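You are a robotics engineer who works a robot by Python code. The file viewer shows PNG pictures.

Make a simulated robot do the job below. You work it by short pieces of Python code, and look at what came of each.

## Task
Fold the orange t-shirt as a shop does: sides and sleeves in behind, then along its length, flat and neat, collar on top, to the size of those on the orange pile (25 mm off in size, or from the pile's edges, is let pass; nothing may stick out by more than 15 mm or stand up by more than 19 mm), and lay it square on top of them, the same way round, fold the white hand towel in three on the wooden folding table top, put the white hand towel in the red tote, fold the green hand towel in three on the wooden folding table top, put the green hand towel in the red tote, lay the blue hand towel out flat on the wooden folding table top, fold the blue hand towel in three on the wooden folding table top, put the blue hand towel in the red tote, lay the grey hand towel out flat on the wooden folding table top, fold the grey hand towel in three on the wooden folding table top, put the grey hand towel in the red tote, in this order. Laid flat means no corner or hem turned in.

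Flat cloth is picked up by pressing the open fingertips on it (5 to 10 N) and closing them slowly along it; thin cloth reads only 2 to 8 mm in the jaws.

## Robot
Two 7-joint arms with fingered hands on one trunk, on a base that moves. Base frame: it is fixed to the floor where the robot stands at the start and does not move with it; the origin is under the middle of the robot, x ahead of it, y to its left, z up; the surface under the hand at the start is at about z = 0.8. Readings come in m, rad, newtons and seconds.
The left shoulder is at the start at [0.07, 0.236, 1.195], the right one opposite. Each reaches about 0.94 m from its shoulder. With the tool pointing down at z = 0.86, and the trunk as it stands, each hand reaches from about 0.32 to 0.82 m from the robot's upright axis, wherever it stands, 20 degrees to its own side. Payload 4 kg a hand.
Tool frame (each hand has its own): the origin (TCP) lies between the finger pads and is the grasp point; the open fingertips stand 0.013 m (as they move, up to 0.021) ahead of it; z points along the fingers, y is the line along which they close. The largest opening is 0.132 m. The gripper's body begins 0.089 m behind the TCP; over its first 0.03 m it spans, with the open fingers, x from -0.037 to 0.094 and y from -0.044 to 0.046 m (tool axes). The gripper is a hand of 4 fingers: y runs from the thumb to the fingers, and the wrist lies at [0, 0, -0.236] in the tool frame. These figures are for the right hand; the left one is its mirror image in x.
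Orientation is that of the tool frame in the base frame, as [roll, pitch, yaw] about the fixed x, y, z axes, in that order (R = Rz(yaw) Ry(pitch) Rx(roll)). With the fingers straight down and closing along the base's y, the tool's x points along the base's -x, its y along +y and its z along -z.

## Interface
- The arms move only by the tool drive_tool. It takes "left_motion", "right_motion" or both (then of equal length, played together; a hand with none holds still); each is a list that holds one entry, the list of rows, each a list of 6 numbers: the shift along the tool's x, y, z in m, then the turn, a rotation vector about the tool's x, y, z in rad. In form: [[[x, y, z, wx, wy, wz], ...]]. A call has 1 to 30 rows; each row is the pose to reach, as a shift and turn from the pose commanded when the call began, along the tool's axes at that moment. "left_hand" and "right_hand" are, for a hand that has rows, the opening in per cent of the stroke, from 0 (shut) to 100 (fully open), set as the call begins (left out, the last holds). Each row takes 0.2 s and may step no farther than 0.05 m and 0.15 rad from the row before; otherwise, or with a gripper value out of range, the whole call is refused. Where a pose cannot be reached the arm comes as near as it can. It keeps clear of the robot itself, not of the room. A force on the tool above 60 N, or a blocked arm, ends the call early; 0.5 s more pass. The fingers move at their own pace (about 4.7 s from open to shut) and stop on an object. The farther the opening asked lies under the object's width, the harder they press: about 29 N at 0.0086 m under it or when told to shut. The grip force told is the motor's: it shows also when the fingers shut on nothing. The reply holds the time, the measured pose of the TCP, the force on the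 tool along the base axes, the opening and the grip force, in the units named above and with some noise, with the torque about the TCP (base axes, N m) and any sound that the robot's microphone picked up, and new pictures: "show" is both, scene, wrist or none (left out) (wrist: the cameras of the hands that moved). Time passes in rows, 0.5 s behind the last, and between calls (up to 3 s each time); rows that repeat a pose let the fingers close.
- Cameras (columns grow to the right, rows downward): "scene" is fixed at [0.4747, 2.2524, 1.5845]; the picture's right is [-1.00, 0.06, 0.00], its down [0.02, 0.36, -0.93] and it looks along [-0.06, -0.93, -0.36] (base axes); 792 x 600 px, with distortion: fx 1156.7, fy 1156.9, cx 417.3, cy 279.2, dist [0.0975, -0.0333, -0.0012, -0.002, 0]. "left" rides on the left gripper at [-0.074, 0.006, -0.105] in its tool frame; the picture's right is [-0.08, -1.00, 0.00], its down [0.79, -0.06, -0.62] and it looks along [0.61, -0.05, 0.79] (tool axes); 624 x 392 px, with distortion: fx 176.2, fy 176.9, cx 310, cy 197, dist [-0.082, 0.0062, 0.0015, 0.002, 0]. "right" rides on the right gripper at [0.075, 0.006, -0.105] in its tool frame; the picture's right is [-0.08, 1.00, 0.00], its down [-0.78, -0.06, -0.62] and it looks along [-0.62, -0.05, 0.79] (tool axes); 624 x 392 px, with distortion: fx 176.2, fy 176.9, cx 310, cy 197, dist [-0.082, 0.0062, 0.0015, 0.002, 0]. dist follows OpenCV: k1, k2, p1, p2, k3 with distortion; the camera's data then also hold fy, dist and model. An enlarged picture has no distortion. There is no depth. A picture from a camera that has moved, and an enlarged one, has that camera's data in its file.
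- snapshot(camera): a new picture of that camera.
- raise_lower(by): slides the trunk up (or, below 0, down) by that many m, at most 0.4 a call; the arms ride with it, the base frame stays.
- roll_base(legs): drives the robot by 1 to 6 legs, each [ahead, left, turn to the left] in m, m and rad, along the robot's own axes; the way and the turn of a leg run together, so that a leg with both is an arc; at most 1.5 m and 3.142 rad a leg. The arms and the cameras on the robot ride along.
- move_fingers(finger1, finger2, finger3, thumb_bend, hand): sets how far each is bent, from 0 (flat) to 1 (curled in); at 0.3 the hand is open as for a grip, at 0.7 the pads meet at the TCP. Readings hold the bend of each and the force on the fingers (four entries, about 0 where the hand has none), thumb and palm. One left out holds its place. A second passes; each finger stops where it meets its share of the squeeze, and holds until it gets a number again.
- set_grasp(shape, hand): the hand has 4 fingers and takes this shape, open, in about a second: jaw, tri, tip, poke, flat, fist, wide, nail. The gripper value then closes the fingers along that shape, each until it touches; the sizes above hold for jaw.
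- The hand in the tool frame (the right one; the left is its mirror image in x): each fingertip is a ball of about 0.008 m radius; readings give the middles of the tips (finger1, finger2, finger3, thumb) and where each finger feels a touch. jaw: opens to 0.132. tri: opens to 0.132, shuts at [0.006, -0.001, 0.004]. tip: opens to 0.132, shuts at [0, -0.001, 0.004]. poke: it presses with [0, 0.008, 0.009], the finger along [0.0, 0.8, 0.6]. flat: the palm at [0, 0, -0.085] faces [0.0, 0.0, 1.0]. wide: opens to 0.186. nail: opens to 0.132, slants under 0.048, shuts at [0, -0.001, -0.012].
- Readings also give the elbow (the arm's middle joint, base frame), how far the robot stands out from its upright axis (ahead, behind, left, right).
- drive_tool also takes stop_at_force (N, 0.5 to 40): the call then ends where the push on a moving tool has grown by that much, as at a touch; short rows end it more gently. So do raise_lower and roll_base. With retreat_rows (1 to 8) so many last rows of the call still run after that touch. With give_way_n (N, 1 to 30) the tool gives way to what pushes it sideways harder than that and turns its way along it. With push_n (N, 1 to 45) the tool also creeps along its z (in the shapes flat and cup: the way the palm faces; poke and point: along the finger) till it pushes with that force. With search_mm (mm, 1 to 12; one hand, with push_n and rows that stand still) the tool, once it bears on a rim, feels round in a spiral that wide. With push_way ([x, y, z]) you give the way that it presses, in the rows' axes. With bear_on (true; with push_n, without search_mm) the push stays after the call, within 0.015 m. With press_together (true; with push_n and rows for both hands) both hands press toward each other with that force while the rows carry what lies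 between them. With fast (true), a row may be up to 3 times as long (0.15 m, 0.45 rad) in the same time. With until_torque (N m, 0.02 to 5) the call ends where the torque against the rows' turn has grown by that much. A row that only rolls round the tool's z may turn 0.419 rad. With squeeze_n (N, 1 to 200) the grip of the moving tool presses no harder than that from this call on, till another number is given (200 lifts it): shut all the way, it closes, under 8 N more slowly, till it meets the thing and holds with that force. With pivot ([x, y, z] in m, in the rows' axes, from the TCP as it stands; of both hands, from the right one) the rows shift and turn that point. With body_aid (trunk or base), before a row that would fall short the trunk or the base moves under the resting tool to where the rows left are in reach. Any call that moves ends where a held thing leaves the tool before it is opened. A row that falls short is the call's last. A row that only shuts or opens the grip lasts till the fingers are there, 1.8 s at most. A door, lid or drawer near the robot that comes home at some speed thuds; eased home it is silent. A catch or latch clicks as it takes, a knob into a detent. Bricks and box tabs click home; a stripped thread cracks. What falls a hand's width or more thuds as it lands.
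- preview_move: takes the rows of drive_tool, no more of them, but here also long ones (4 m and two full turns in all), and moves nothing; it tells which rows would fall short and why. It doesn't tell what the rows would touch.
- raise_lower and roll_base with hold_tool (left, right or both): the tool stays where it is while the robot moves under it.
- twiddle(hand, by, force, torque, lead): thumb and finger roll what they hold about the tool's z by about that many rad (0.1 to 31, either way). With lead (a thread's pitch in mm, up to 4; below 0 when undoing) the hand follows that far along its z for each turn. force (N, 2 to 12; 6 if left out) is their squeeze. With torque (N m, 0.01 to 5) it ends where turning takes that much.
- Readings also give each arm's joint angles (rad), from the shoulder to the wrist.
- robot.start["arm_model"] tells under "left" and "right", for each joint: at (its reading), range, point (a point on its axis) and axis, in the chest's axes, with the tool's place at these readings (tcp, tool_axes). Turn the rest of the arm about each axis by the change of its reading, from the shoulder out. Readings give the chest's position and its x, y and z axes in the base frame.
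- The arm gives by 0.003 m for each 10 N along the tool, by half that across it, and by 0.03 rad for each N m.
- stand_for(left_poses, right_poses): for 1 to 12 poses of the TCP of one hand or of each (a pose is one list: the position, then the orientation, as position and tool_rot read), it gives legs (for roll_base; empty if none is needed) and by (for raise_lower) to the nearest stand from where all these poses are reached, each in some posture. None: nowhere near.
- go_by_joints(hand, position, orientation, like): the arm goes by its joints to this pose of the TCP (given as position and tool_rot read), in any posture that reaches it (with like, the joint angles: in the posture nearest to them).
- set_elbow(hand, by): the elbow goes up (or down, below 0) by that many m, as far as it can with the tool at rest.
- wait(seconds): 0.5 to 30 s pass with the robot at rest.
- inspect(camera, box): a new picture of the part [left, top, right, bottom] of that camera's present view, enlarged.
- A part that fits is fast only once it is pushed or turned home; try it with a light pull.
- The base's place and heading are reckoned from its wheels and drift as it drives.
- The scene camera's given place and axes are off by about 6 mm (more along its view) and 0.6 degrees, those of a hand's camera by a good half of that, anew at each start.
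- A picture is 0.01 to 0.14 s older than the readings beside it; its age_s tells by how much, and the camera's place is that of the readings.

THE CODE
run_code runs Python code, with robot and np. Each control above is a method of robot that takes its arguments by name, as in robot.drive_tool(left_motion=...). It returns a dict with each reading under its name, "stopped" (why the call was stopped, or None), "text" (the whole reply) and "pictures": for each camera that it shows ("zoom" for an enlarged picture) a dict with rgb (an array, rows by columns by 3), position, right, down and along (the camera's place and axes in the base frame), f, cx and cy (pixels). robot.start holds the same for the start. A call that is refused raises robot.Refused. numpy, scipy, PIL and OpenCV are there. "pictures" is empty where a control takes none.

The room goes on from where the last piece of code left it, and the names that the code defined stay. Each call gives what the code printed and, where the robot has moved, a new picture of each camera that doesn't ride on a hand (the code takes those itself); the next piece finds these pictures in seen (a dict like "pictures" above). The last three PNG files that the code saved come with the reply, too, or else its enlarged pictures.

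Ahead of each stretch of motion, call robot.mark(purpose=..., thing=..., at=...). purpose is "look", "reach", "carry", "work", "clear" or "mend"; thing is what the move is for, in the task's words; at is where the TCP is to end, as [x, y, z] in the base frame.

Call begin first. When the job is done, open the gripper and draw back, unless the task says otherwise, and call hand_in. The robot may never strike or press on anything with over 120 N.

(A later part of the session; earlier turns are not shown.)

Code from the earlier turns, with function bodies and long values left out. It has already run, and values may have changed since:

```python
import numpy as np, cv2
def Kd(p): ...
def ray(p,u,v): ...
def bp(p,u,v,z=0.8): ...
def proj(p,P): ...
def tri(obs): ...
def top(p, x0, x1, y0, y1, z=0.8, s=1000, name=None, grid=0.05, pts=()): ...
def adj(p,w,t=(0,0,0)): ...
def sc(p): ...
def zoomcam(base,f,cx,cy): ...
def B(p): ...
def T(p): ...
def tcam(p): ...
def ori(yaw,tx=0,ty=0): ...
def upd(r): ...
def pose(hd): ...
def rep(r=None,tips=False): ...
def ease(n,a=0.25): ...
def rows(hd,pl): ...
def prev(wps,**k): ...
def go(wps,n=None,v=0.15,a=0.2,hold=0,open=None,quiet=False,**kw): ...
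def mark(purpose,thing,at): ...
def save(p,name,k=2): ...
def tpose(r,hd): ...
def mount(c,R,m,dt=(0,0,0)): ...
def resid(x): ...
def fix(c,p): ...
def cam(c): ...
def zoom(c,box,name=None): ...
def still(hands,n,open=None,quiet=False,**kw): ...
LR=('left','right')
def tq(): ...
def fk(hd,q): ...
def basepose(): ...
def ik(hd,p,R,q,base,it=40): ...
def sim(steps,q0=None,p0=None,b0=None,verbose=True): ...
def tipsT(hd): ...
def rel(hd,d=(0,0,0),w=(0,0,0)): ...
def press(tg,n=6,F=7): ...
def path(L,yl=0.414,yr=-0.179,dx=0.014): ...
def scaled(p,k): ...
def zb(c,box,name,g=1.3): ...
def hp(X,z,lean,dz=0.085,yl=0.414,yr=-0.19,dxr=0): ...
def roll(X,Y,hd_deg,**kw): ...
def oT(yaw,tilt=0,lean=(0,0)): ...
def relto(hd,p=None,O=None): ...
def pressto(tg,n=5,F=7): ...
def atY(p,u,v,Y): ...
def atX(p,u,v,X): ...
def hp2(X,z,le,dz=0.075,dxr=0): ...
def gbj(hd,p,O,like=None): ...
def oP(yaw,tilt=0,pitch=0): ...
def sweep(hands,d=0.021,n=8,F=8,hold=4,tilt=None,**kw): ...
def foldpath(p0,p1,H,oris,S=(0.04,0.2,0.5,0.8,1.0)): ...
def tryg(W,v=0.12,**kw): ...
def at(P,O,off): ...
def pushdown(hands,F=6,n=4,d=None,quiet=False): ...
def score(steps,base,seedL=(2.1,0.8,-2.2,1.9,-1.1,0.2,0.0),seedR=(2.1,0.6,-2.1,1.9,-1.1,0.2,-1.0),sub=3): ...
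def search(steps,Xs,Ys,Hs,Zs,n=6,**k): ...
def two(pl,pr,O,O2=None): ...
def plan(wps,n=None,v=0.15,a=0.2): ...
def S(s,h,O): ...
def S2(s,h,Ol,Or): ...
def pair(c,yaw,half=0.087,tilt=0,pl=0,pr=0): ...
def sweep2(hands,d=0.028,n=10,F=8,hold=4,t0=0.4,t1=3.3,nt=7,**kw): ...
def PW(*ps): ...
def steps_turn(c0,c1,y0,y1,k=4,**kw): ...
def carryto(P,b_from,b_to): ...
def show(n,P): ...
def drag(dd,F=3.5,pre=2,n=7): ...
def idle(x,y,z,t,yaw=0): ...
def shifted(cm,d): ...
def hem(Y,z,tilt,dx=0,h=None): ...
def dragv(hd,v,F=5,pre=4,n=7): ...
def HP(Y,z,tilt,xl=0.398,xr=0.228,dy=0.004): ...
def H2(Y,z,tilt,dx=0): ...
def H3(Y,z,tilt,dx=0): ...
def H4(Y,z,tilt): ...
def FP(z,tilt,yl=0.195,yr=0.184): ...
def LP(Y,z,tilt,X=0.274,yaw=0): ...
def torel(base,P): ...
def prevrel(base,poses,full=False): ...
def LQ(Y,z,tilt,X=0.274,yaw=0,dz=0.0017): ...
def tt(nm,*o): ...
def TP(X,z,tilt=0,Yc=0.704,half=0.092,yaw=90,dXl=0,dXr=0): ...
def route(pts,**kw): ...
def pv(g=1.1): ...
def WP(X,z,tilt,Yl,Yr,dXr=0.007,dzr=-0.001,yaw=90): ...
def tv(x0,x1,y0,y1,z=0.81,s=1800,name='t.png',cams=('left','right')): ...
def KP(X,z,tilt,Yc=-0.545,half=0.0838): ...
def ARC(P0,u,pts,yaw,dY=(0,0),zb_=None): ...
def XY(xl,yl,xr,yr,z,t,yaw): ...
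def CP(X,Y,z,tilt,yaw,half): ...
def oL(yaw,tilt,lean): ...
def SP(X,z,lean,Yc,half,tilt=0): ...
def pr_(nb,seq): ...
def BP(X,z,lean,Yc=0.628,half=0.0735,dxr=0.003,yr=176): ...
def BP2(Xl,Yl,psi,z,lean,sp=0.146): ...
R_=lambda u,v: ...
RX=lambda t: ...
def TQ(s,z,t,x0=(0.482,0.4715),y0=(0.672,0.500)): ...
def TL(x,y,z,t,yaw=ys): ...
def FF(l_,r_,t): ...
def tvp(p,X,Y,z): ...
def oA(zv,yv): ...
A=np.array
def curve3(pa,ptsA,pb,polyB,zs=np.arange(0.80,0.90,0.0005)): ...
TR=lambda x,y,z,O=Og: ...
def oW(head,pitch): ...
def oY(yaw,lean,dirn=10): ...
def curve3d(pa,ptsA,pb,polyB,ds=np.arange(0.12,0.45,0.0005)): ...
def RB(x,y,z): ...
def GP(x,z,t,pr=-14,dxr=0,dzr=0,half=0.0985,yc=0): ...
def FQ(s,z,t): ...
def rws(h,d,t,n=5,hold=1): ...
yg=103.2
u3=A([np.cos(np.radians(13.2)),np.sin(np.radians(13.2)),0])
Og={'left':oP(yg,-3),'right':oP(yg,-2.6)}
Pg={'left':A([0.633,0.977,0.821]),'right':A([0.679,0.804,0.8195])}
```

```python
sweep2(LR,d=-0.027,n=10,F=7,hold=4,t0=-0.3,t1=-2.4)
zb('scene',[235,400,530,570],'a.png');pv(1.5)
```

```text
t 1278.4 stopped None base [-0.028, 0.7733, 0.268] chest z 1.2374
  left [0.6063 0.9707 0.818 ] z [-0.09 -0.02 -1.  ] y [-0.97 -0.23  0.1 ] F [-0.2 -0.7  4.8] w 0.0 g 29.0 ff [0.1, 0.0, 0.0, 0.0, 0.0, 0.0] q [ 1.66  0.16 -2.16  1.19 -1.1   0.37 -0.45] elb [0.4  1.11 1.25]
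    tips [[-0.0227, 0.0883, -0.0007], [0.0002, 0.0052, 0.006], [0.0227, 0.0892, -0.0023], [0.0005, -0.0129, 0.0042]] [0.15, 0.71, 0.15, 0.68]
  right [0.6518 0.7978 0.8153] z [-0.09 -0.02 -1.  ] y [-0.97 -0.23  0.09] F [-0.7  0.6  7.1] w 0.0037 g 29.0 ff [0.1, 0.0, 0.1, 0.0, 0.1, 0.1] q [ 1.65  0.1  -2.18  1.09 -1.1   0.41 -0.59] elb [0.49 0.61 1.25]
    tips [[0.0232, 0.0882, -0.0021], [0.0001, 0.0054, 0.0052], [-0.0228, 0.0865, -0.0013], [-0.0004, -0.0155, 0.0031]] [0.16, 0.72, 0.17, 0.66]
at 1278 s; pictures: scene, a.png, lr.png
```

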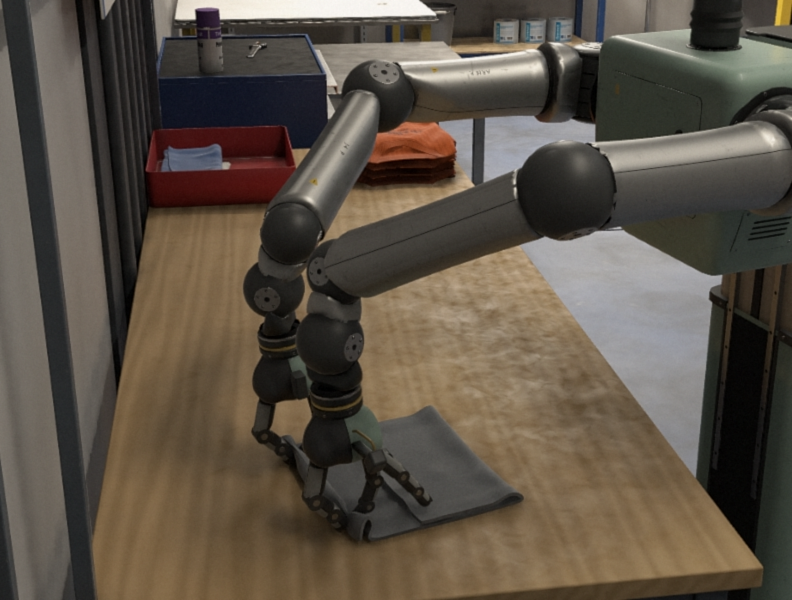

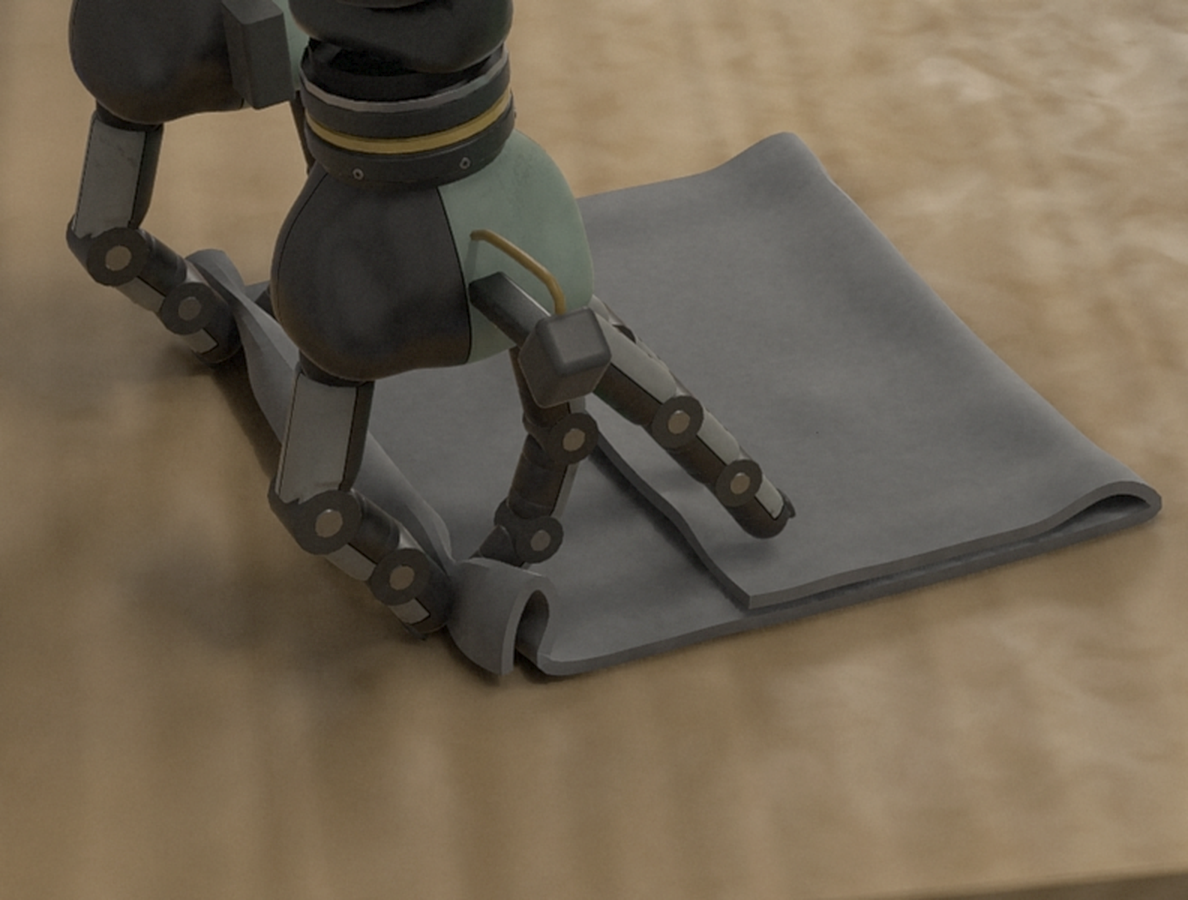

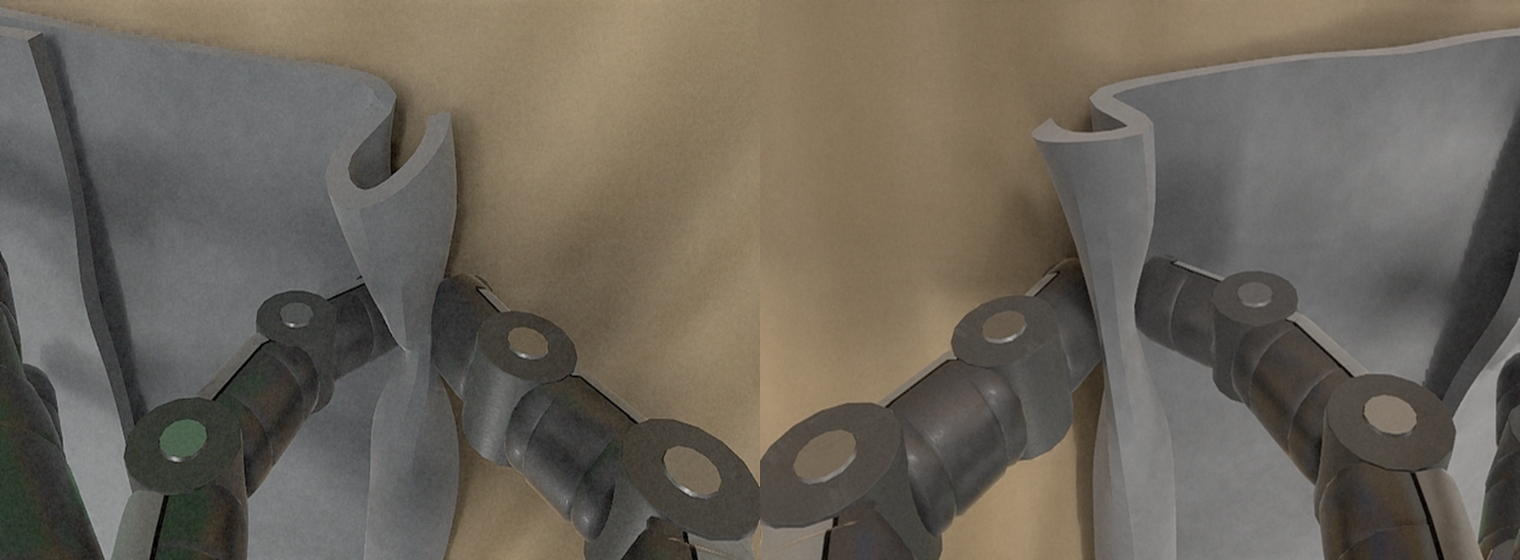

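```python
P0={h:pose(h)[0].copy() for h in LR};un=-u3[:2]
arc=ARC(P0,un,[(0.008,0.840,-4),(0.036,0.871,0),(0.072,0.886,3),(0.108,0.874,5),(0.126,0.852,5)],yg)
mark('work','grey hand towel',0.5*(arc[-1]['left'][0]+arc[-1]['right'][0]))
tryg(PW(*arc),v=0.09)
zb('scene',[235,400,530,570],'a.png');tv(0.36,0.78,0.66,1.08,z=0.815,s=1800)
```

```text
t 1281.9 stopped None base [-0.028, 0.7733, 0.268] chest z 1.2376
  left [0.4831 0.9411 0.8503] z [ 0.08  0.02 -1.  ] y [-0.97 -0.24 -0.09] F [-0.4 -0.5  2. ] w 0.0 g 29.5 ff [0.1, 0.0, 0.1, 0.1, 0.0, 0.0] q [ 1.76  0.38 -2.05  1.96 -1.13 -0.08  0.04] elb [0.37 1.18 1.29]
  right [0.5291 0.7694 0.8477] z [ 0.09  0.02 -1.  ] y [-0.97 -0.23 -0.09] F [-0.1  0.2  0.3] w 0.0035 g 28.8 ff [0.1, 0.1, 0.0, 0.0, 0.0, 0.0] q [ 1.76  0.38 -2.06  1.91 -1.11 -0.06 -0.13] elb [0.49 0.51 1.28]
at 1282 s; pictures: scene, a.png, t.png
```

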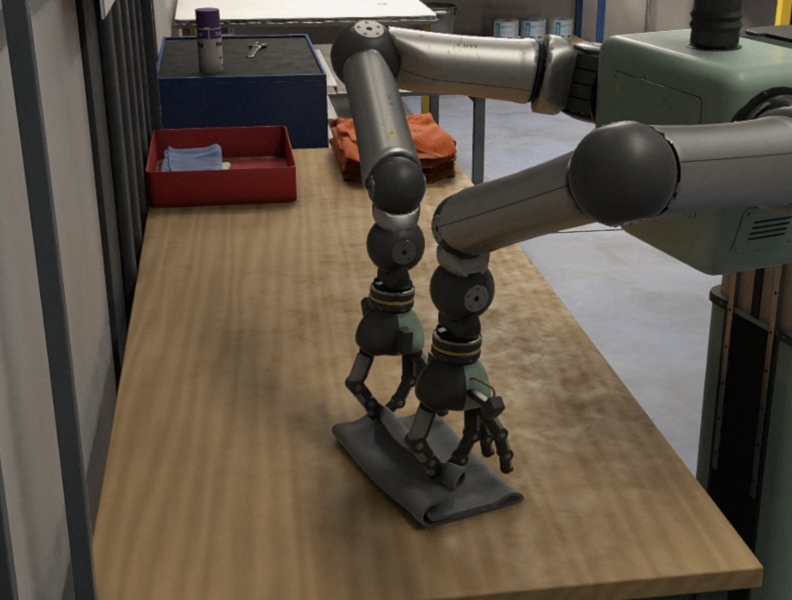

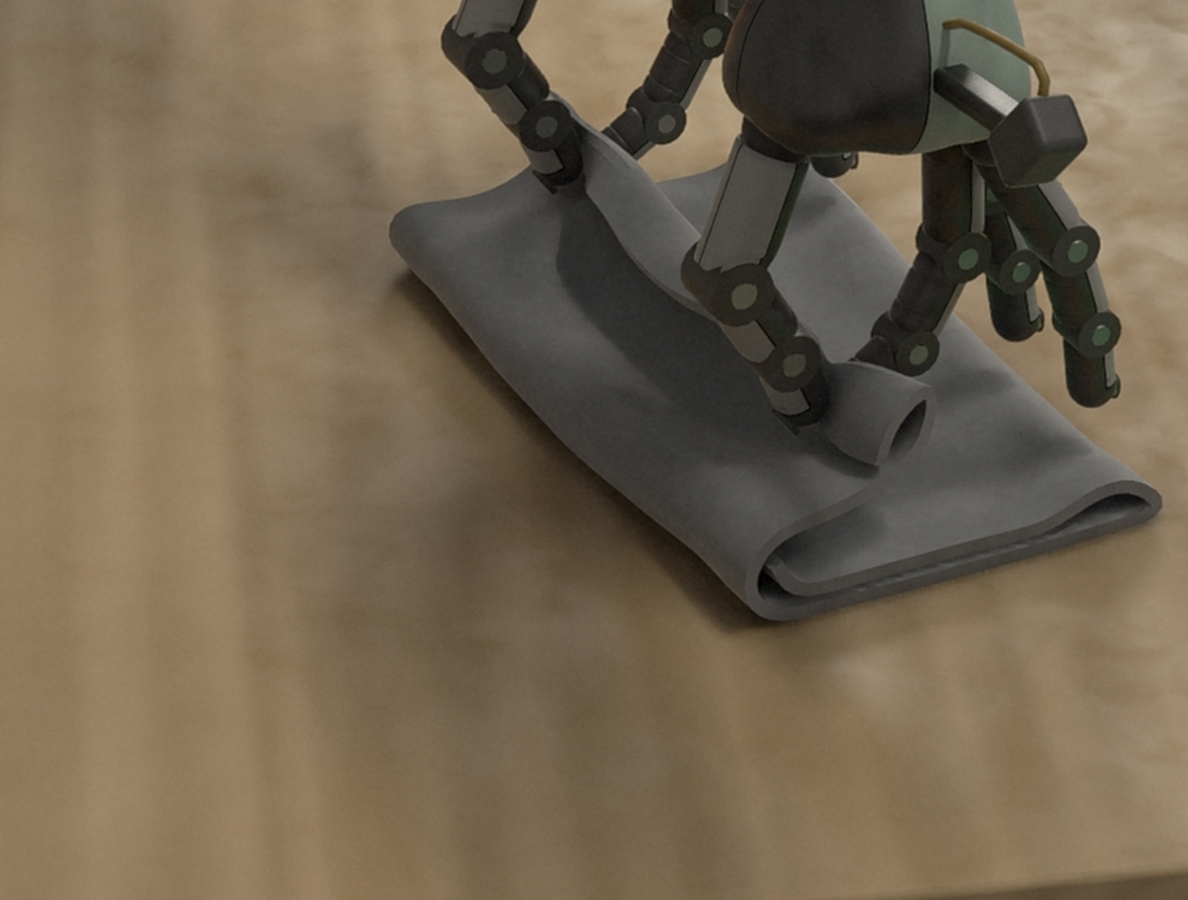

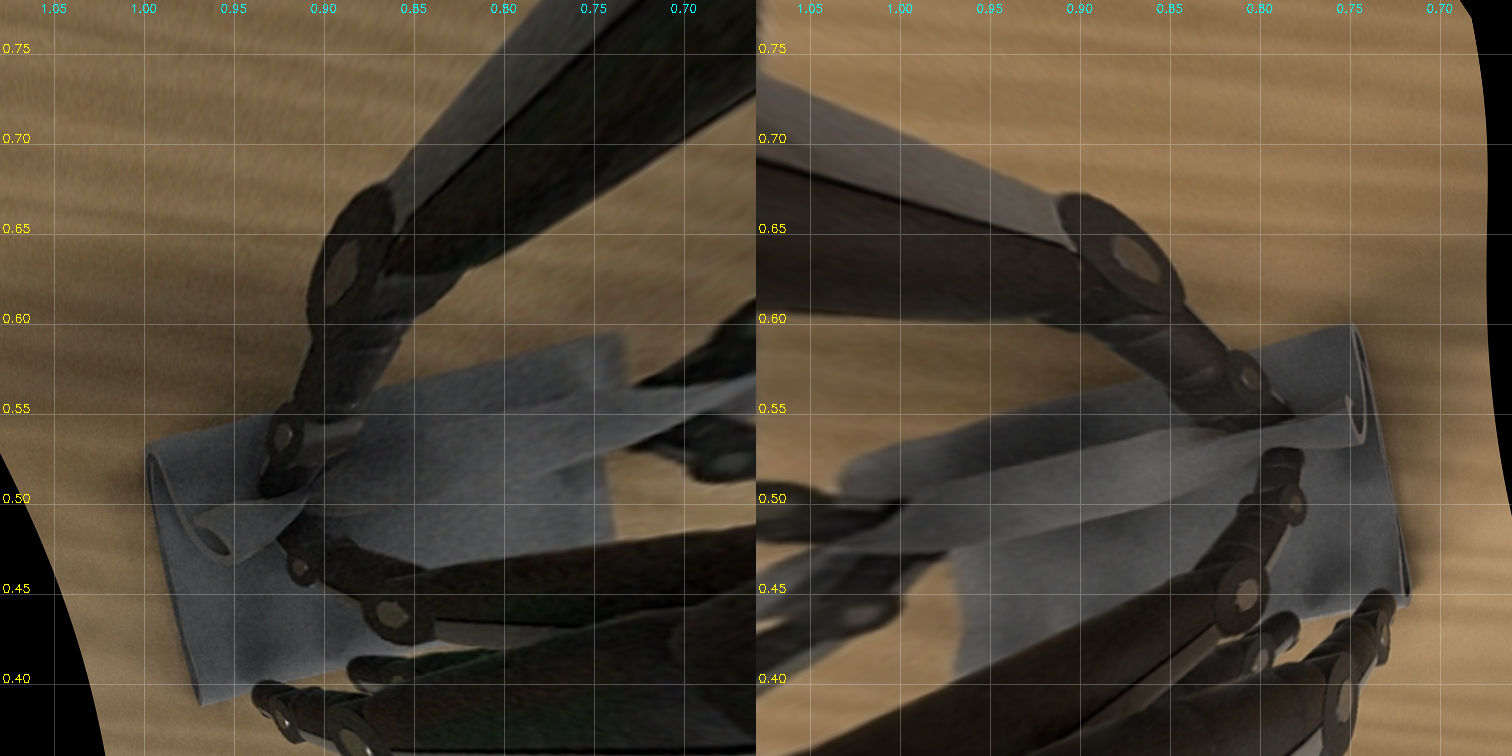

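```python
W={'left':[(A([*(P0['left'][:2]+un*0.136),0.835]),oP(yg,1.5))],'right':[(A([*(P0['right'][:2]+un*0.142),0.8335]),oP(yg,1.5))]}
tryg(W,n=3,quiet=True)
still(LR,4,open=45);
zb('scene',[300,400,560,560],'a.png');pv(1.5);tv(0.36,0.78,0.66,1.08,z=0.82,s=1800)
```

```text
t 1284.8 stopped None base [-0.028, 0.7733, 0.268] chest z 1.2376
  left [0.4743 0.9398 0.8354] z [ 0.03  0.01 -1.  ] y [-0.97 -0.22 -0.03] F [-0.7 -0.3  1.8] w 0.0598 g 0.0 ff [0.0, 0.0, 0.0, 0.0, 0.0, 0.1] q [ 1.73  0.37 -2.06  1.92 -1.12 -0.04 -0.01] elb [0.38 1.17 1.28]
  right [0.5141 0.7657 0.8341] z [ 0.03  0.01 -1.  ] y [-0.97 -0.23 -0.03] F [-0.   0.7  0.3] w 0.0601 g 0.1 ff [0.0, 0.0, 0.0, 0.0, 0.1, 0.0] q [ 1.73  0.38 -2.07  1.9  -1.1  -0.03 -0.14] elb [0.49 0.51 1.27]
at 1285 s; pictures: scene, a.png, lr.png, t.png
```

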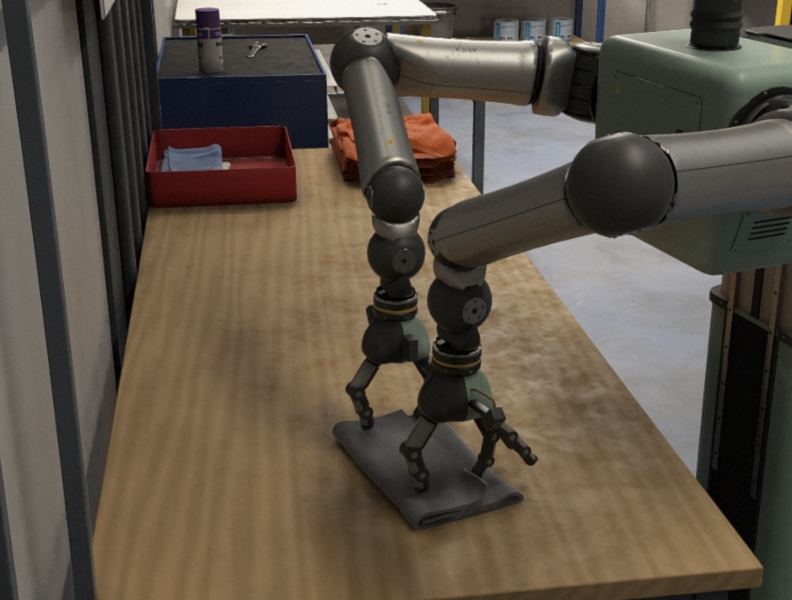

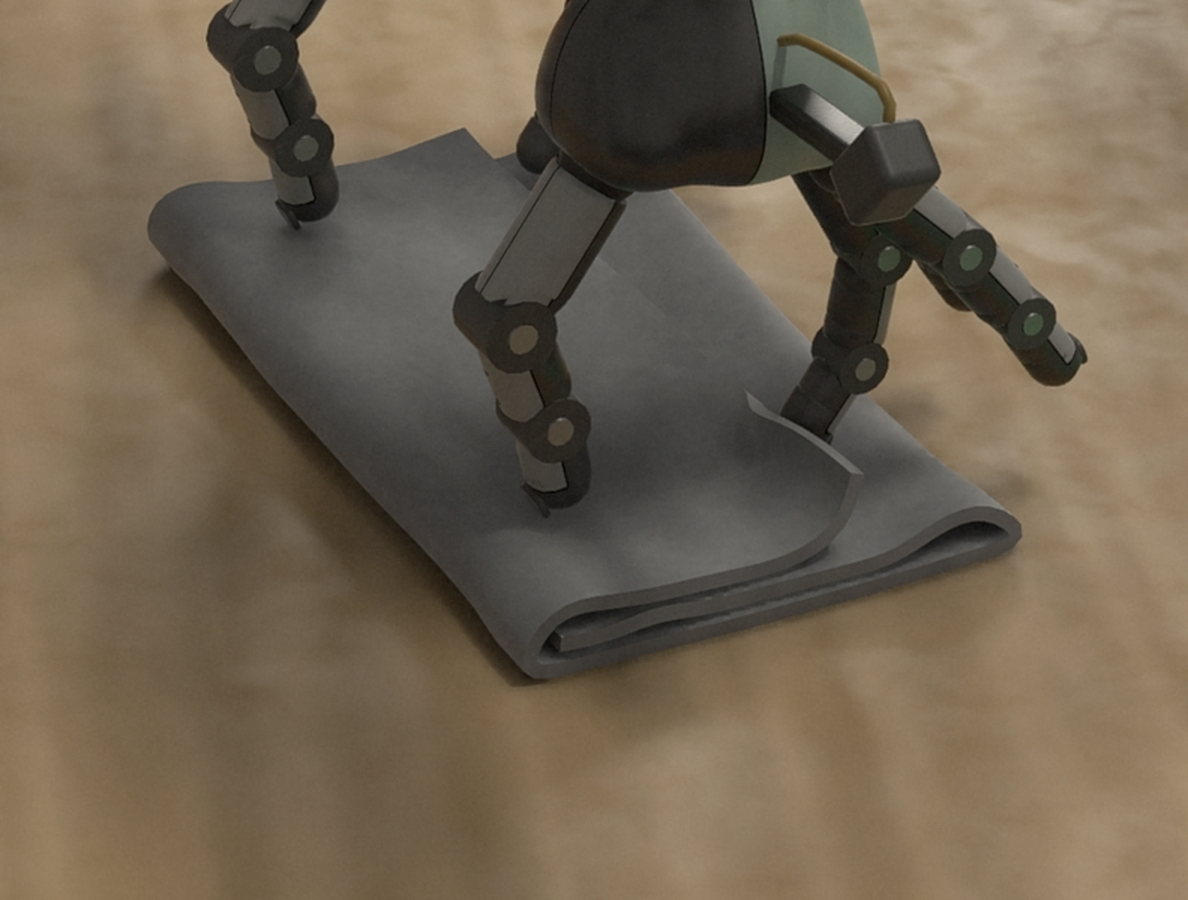

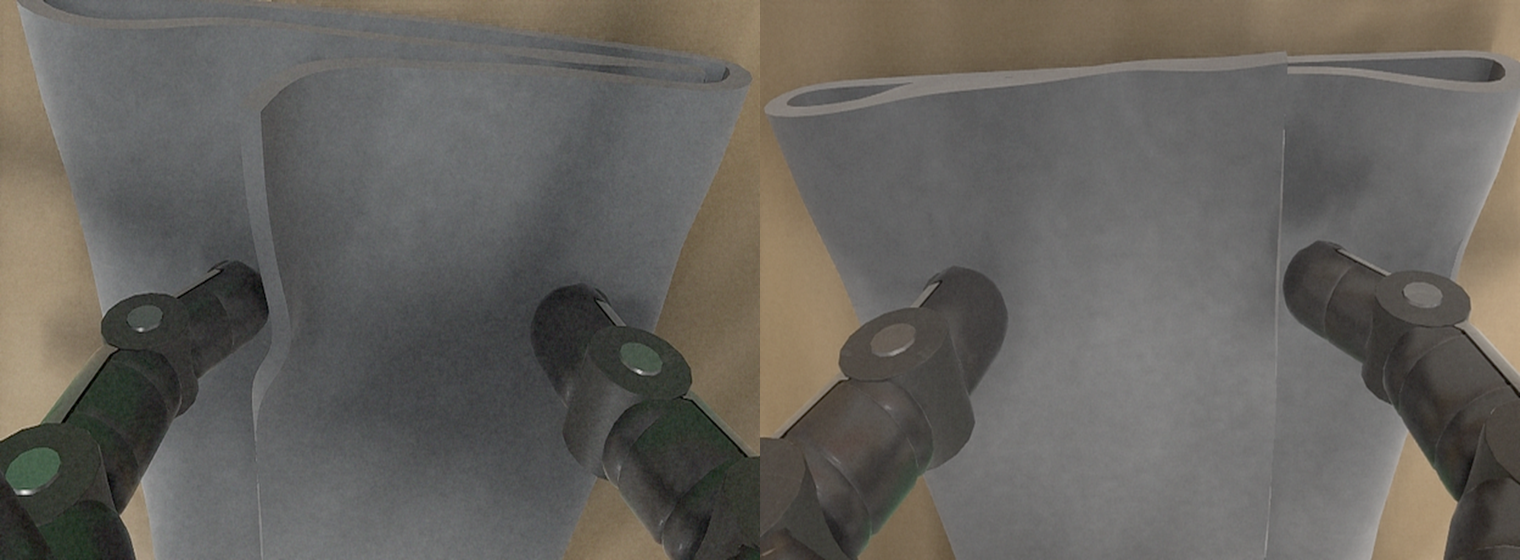

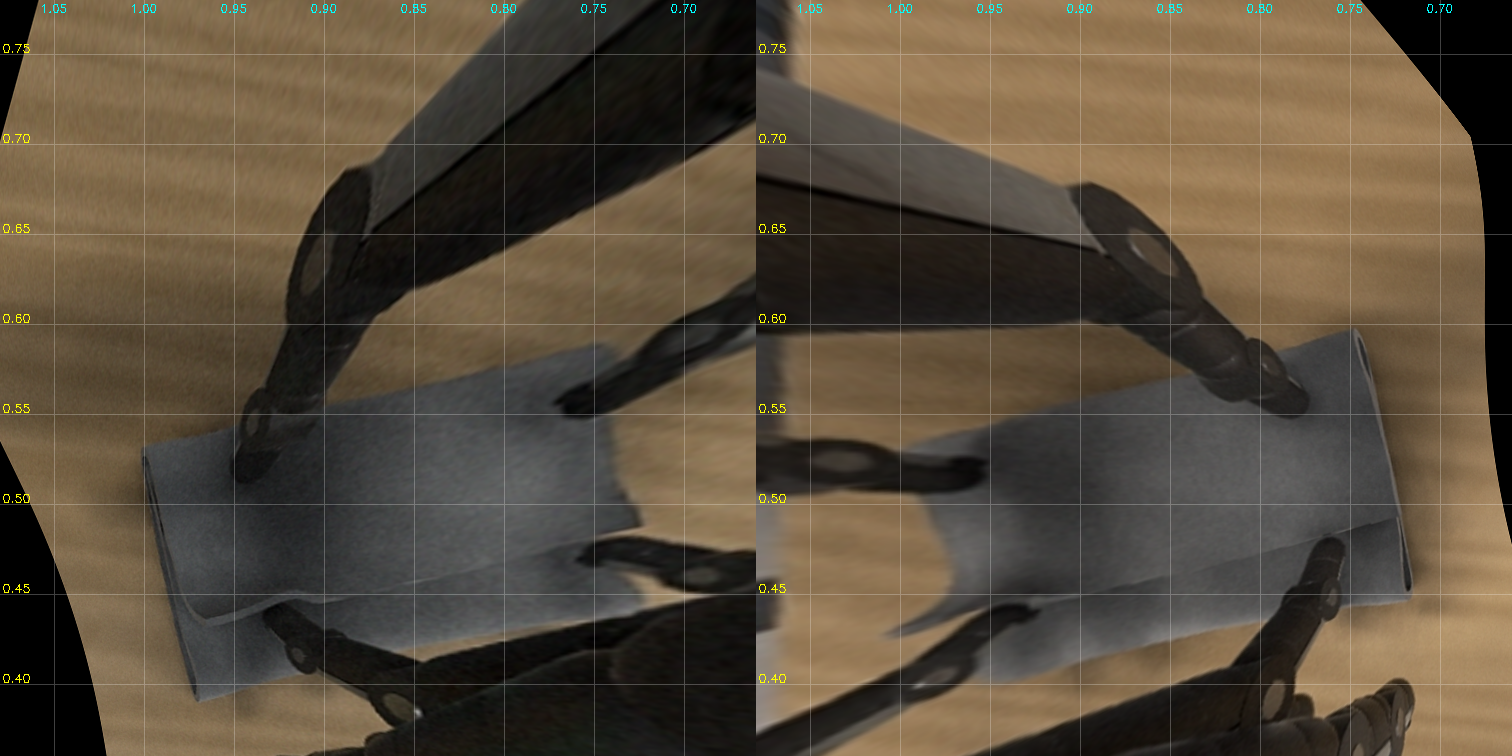

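```python
pl,pr=pose('left')[0],pose('right')[0]
mark('clear','grey hand towel',0.5*(pl+pr)+[0.03,0.007,0.06])
W={'left':[(pl-u3*0.016+[0,0,0.008],oP(yg,0)),(pl-u3*0.014+[0,0,0.040],oP(yg,-2)),(pl+u3*0.035+[0,0,0.062],oP(yg,-6))],
   'right':[(pr-u3*0.004+[0,0,0.012],oP(yg,0)),(pr+u3*0.002+[0,0,0.040],oP(yg,-2)),(pr+u3*0.040+[0,0,0.062],oP(yg,-6))]}
tryg(W,v=0.08,open=36,hold=2)
zb('scene',[300,400,560,560],'a.png');tv(0.36,0.78,0.66,1.08,z=0.82,s=1800)
```

```text
t 1286.8 stopped None base [-0.028, 0.7733, 0.268] chest z 1.2375
  left [0.5083 0.9478 0.8978] z [-0.11 -0.03 -0.99] y [-0.97 -0.23  0.11] F [-0.7 -0.4  1.8] w 0.0482 g 0.1 ff [0.0, 0.0, 0.0, 0.0, 0.0, 0.0] q [ 1.82  0.36 -2.01  1.74 -1.2   0.29 -0.16] elb [0.37 1.17 1.31]
  right [0.5531 0.7748 0.8959] z [-0.1  -0.02 -0.99] y [-0.97 -0.23  0.11] F [-0.3  0.6  0.2] w 0.0477 g 0.0 ff [0.0, 0.0, 0.1, 0.0, 0.1, 0.1] q [ 1.83  0.33 -2.03  1.68 -1.2   0.3  -0.3 ] elb [0.49 0.53 1.31]
at 1287 s; pictures: scene, a.png, t.png
```

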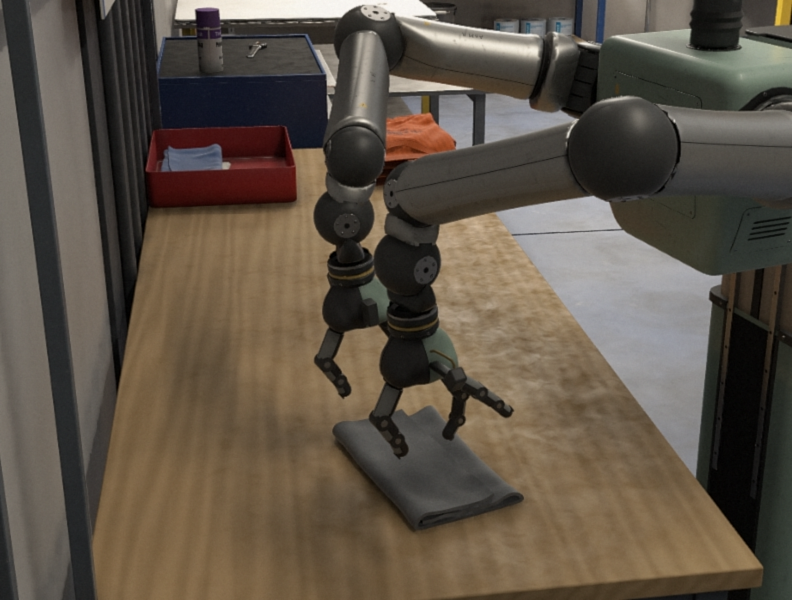

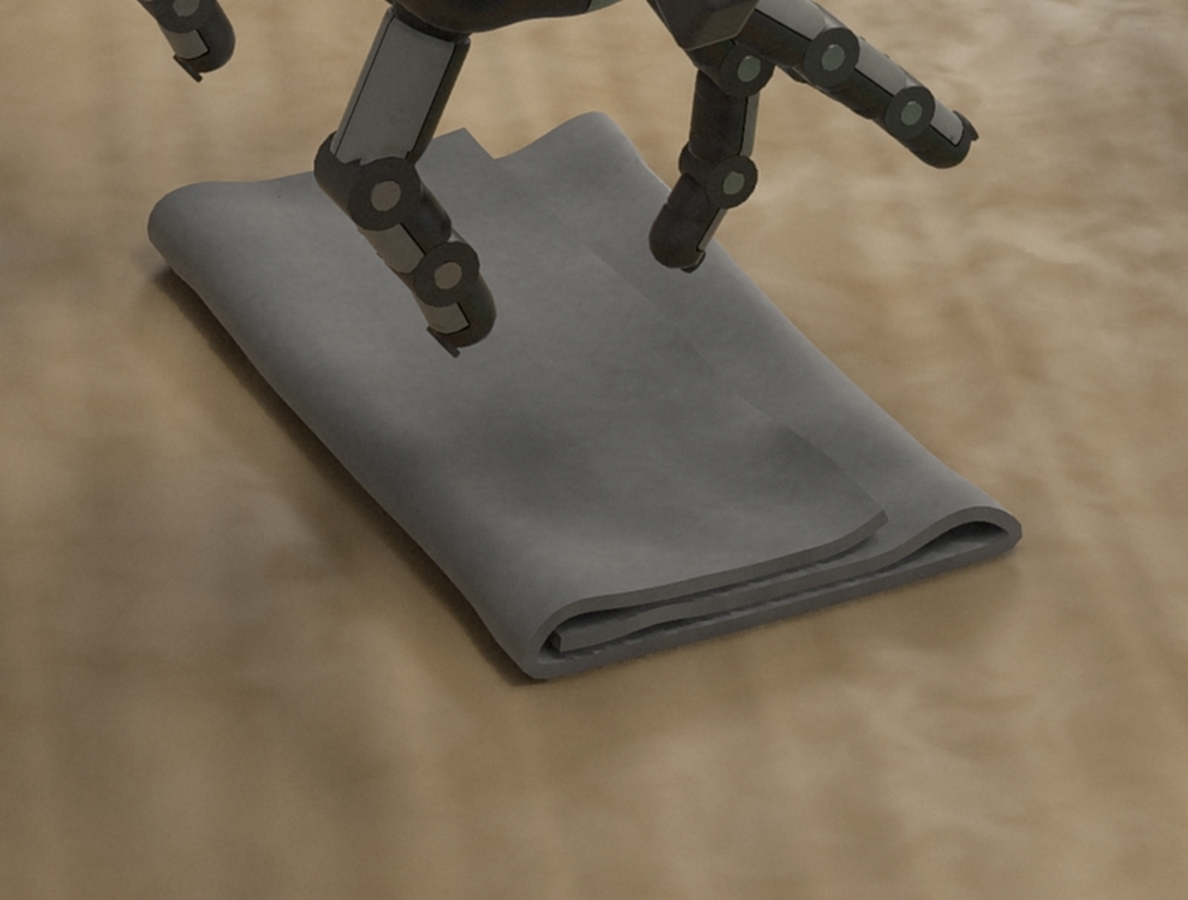

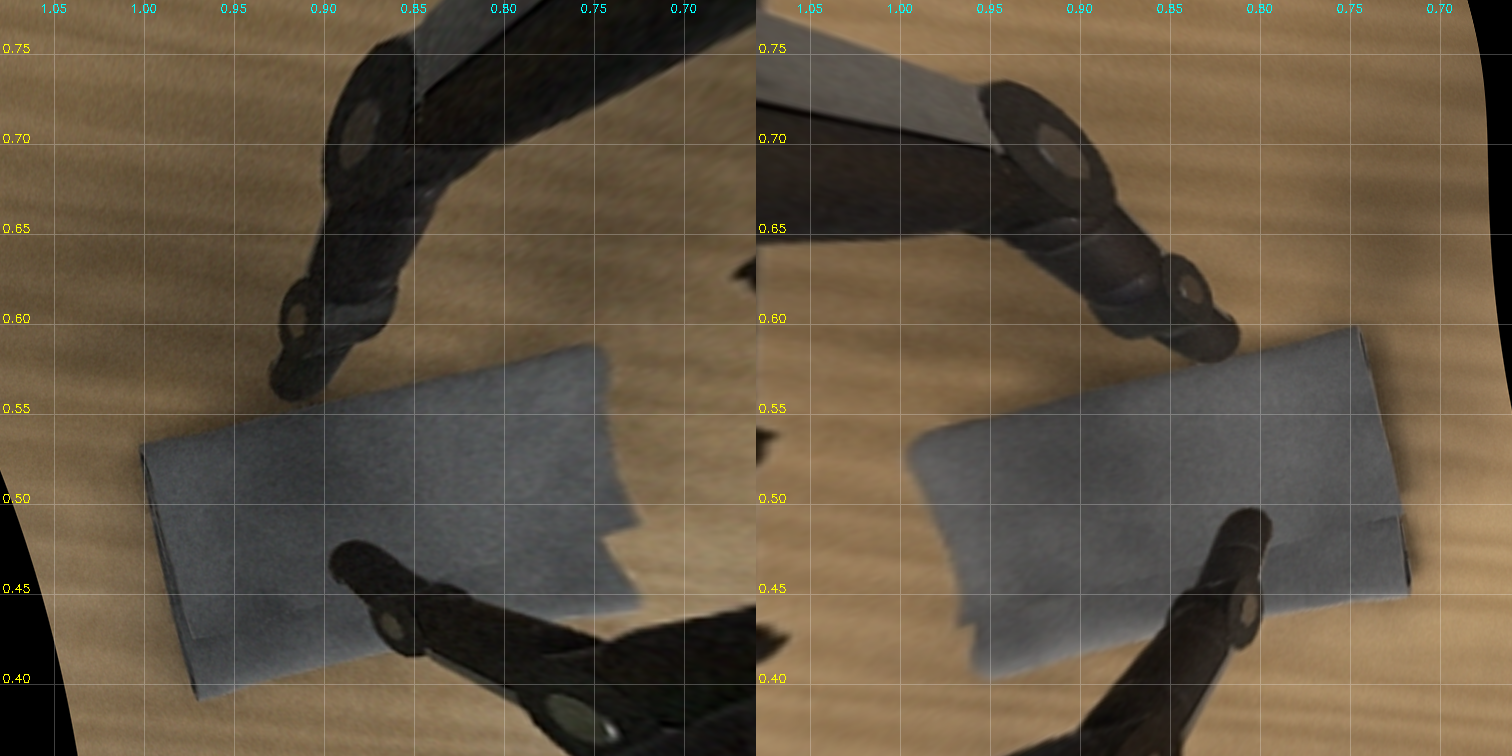

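```python
pS=zb('scene',[300,400,560,560],'a.png');print(pS['rgb'].shape)
for nm,(uu,vv,Y) in {'L loop top':(590,597,0.995),'L loop out':(527,660,1.0),'L bottom':(545,681,1.0),'L mid top':(720,575,0.988),'L mid bot':(730,632,0.99),'L hem':(886,513,0.975),'L first loop top':(975,508,0.972),'L first out':(1021,532,0.968),'L inner hem':(556,640,0.997),
                     'R loop top':(195,183,0.75),'R loop out':(148,225,0.752),'R hem':(465,129,0.724),'R first top':(595,112,0.72),'R low':(310,172,0.737)}.items():
    print(nm,atY(pS,uu,vv,Y).round(4))
a=zb('left',[215,60,405,200],'l.png',1.6);b=zb('right',[215,60,405,200],'r.png',1.6)
```

```text
(900, 1188, 3)
L loop top [0.4586 0.995  0.8085]
L loop out [0.4764 1.     0.7938]
L bottom [0.4715 1.     0.7867]
L mid top [0.4217 0.988  0.8075]
L mid bot [0.419  0.99   0.7906]
L hem [0.373  0.975  0.8145]
L first loop top [0.3472 0.972  0.812 ]
L first out [0.3328 0.968  0.8006]
L inner hem [0.4681 0.997  0.7973]
R loop top [0.5404 0.75   0.8119]
R loop out [0.5553 0.752  0.7996]
R hem [0.4524 0.724  0.8105]
R first top [0.4101 0.72   0.8112]
R low [0.5032 0.737  0.806 ]
at 1287 s; pictures: a.png, l.png, r.png
```

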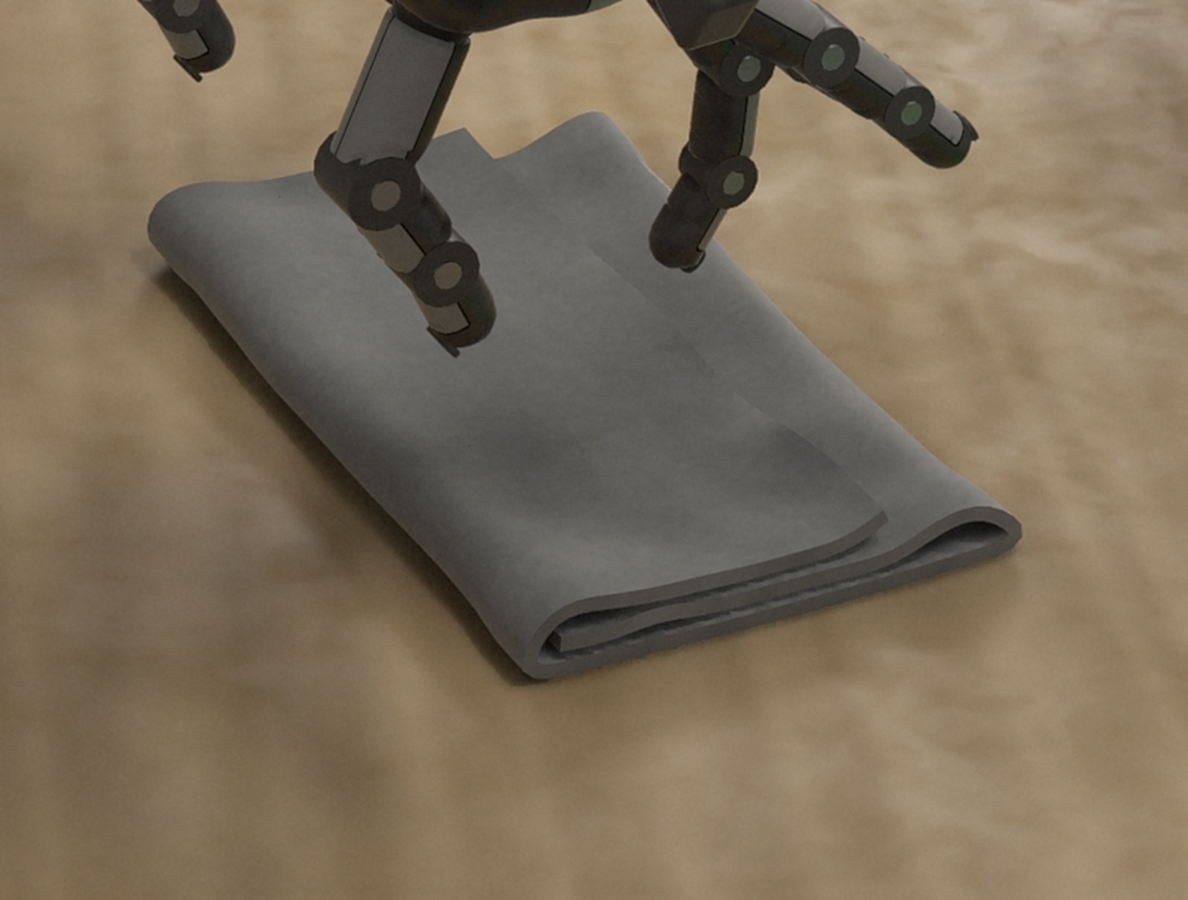

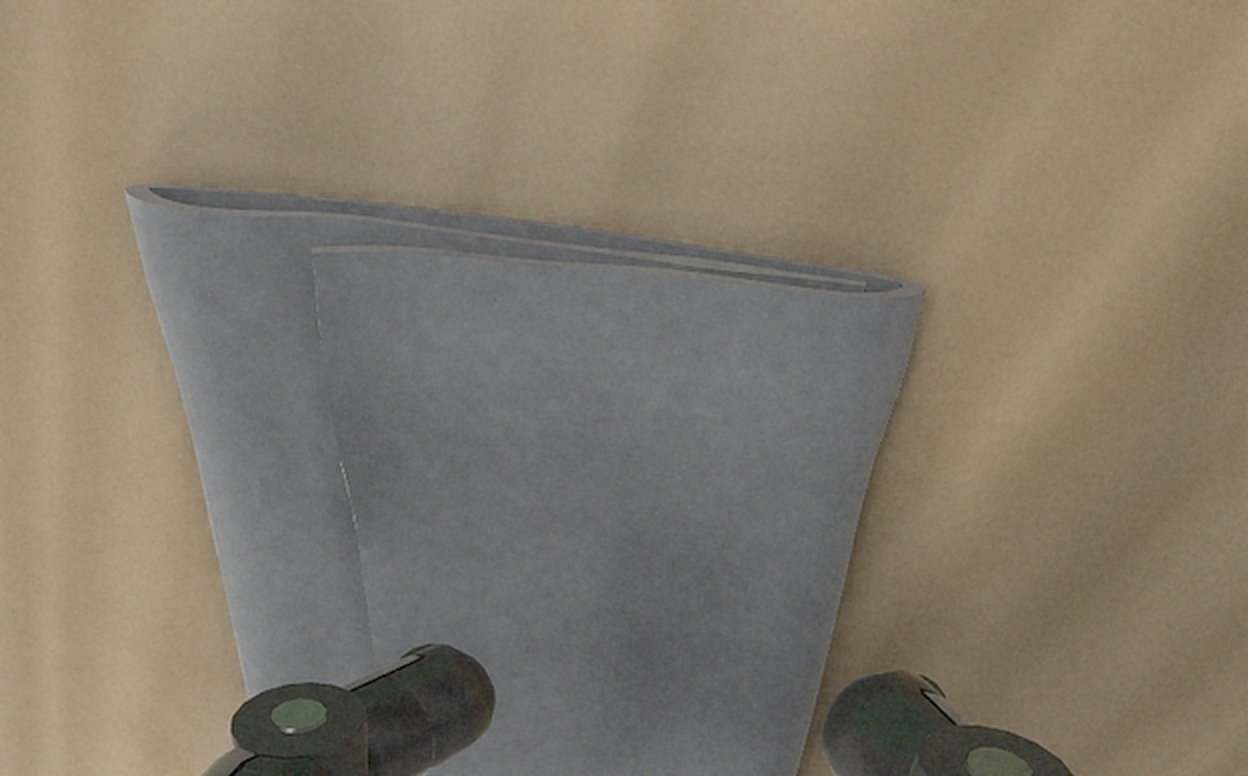

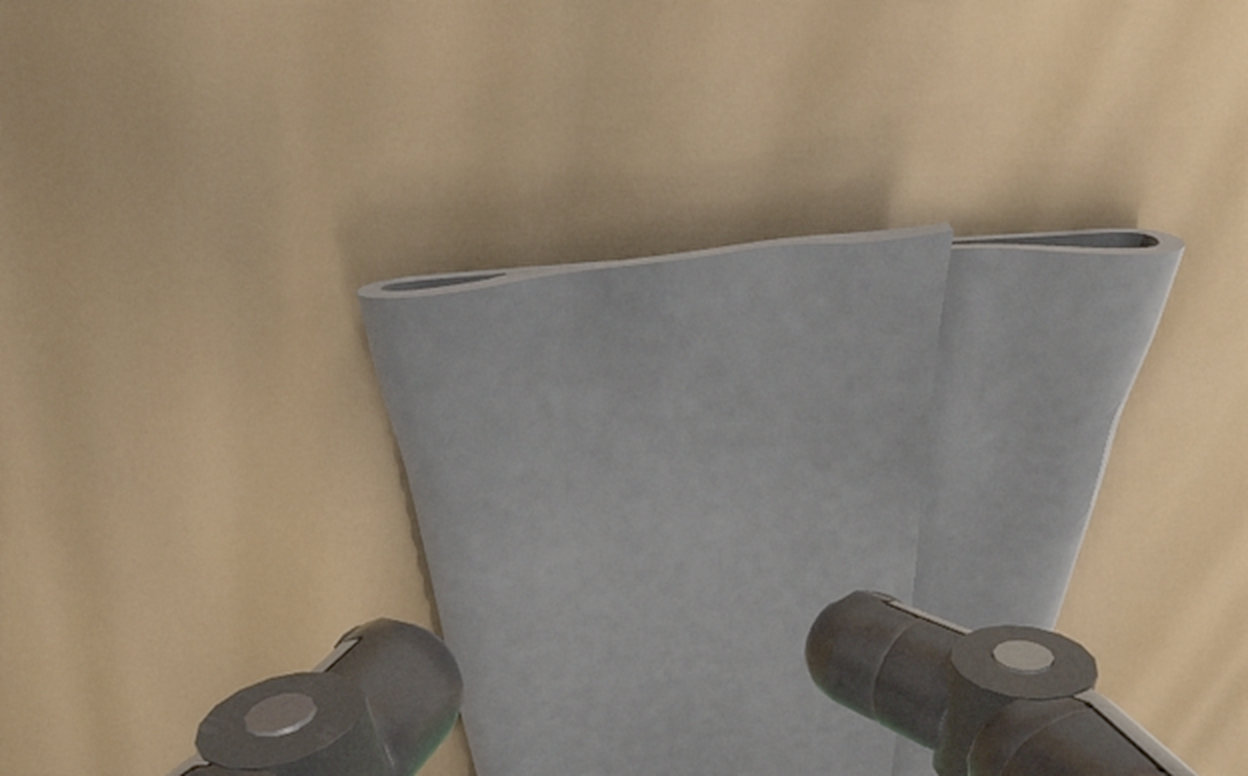

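```python
Oe=oP(yg,4.8)
E={'left':at([0.415,0.9215,0.8165],Oe,[0,0.0575,0.0049]),'right':at([0.454,0.7675,0.814],Oe,[0,0.0605,0.0049])}
mark('mend','grey hand towel',0.5*(E['left'][0]+E['right'][0]))
tryg({h:[(E[h][0]+[0,0,0.035],Oe),(E[h][0]+[0,0,0.02],Oe)] for h in LR},n=10,open={'left':76,'right':81},quiet=True)
tryg({h:[E[h]] for h in LR},n=4,quiet=True);rep(tips=True);tq()
for h in LR: print(h,np.round(tipsT(h)[[1,3]],4))
zb('scene',[300,400,560,560],'a.png');pv(1.5)
```

```text
t 1290.4 stopped None base [-0.028, 0.7733, 0.268] chest z 1.2378
  left [0.4707 0.9344 0.8269] z [ 0.08  0.02 -1.  ] y [-0.97 -0.23 -0.09] F [-0.6 -0.6  3.2] w 0.0983 g 0.0 ff [0.0, 0.0, 0.0, 0.1, 0.0, 0.0] q [ 1.72  0.35 -2.08  1.96 -1.1  -0.13  0.04] elb [0.38 1.17 1.27]
    tips [[-0.0226, 0.1021, -0.0123], [0.0011, 0.0582, 0.006], [0.0234, 0.1007, -0.01], [-0.0004, -0.0595, 0.0037]] [0.01, 0.4, 0.02, 0.41]
  right [0.5125 0.7804 0.8254] z [ 0.08  0.02 -1.  ] y [-0.97 -0.23 -0.08] F [ 1.1 -0.   4.1] w 0.1052 g 0.0 ff [0.1, 0.0, 0.0, 0.0, 0.0, 0.0] q [ 1.7   0.34 -2.07  1.9  -1.09 -0.11 -0.11] elb [0.49 0.52 1.27]
    tips [[0.0229, 0.1028, -0.013], [0.0, 0.0614, 0.0052], [-0.0226, 0.1033, -0.012], [-0.0001, -0.0634, 0.0041]] [0.0, 0.38, 0.01, 0.39]
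   left tool torque [ 0.07 -0.02 -0.04] tool F [ 0.4  0.4 -3.2]
   right tool torque [-0.2   0.02 -0.02] tool F [ 0.3 -1.4 -4. ]
left [[0.415  0.9201 0.8159]
 [0.5286 0.9484 0.8283]]
right [[0.4533 0.7663 0.8153]
 [0.5742 0.7952 0.8264]]
at 1290 s; pictures: scene, a.png, lr.png
```

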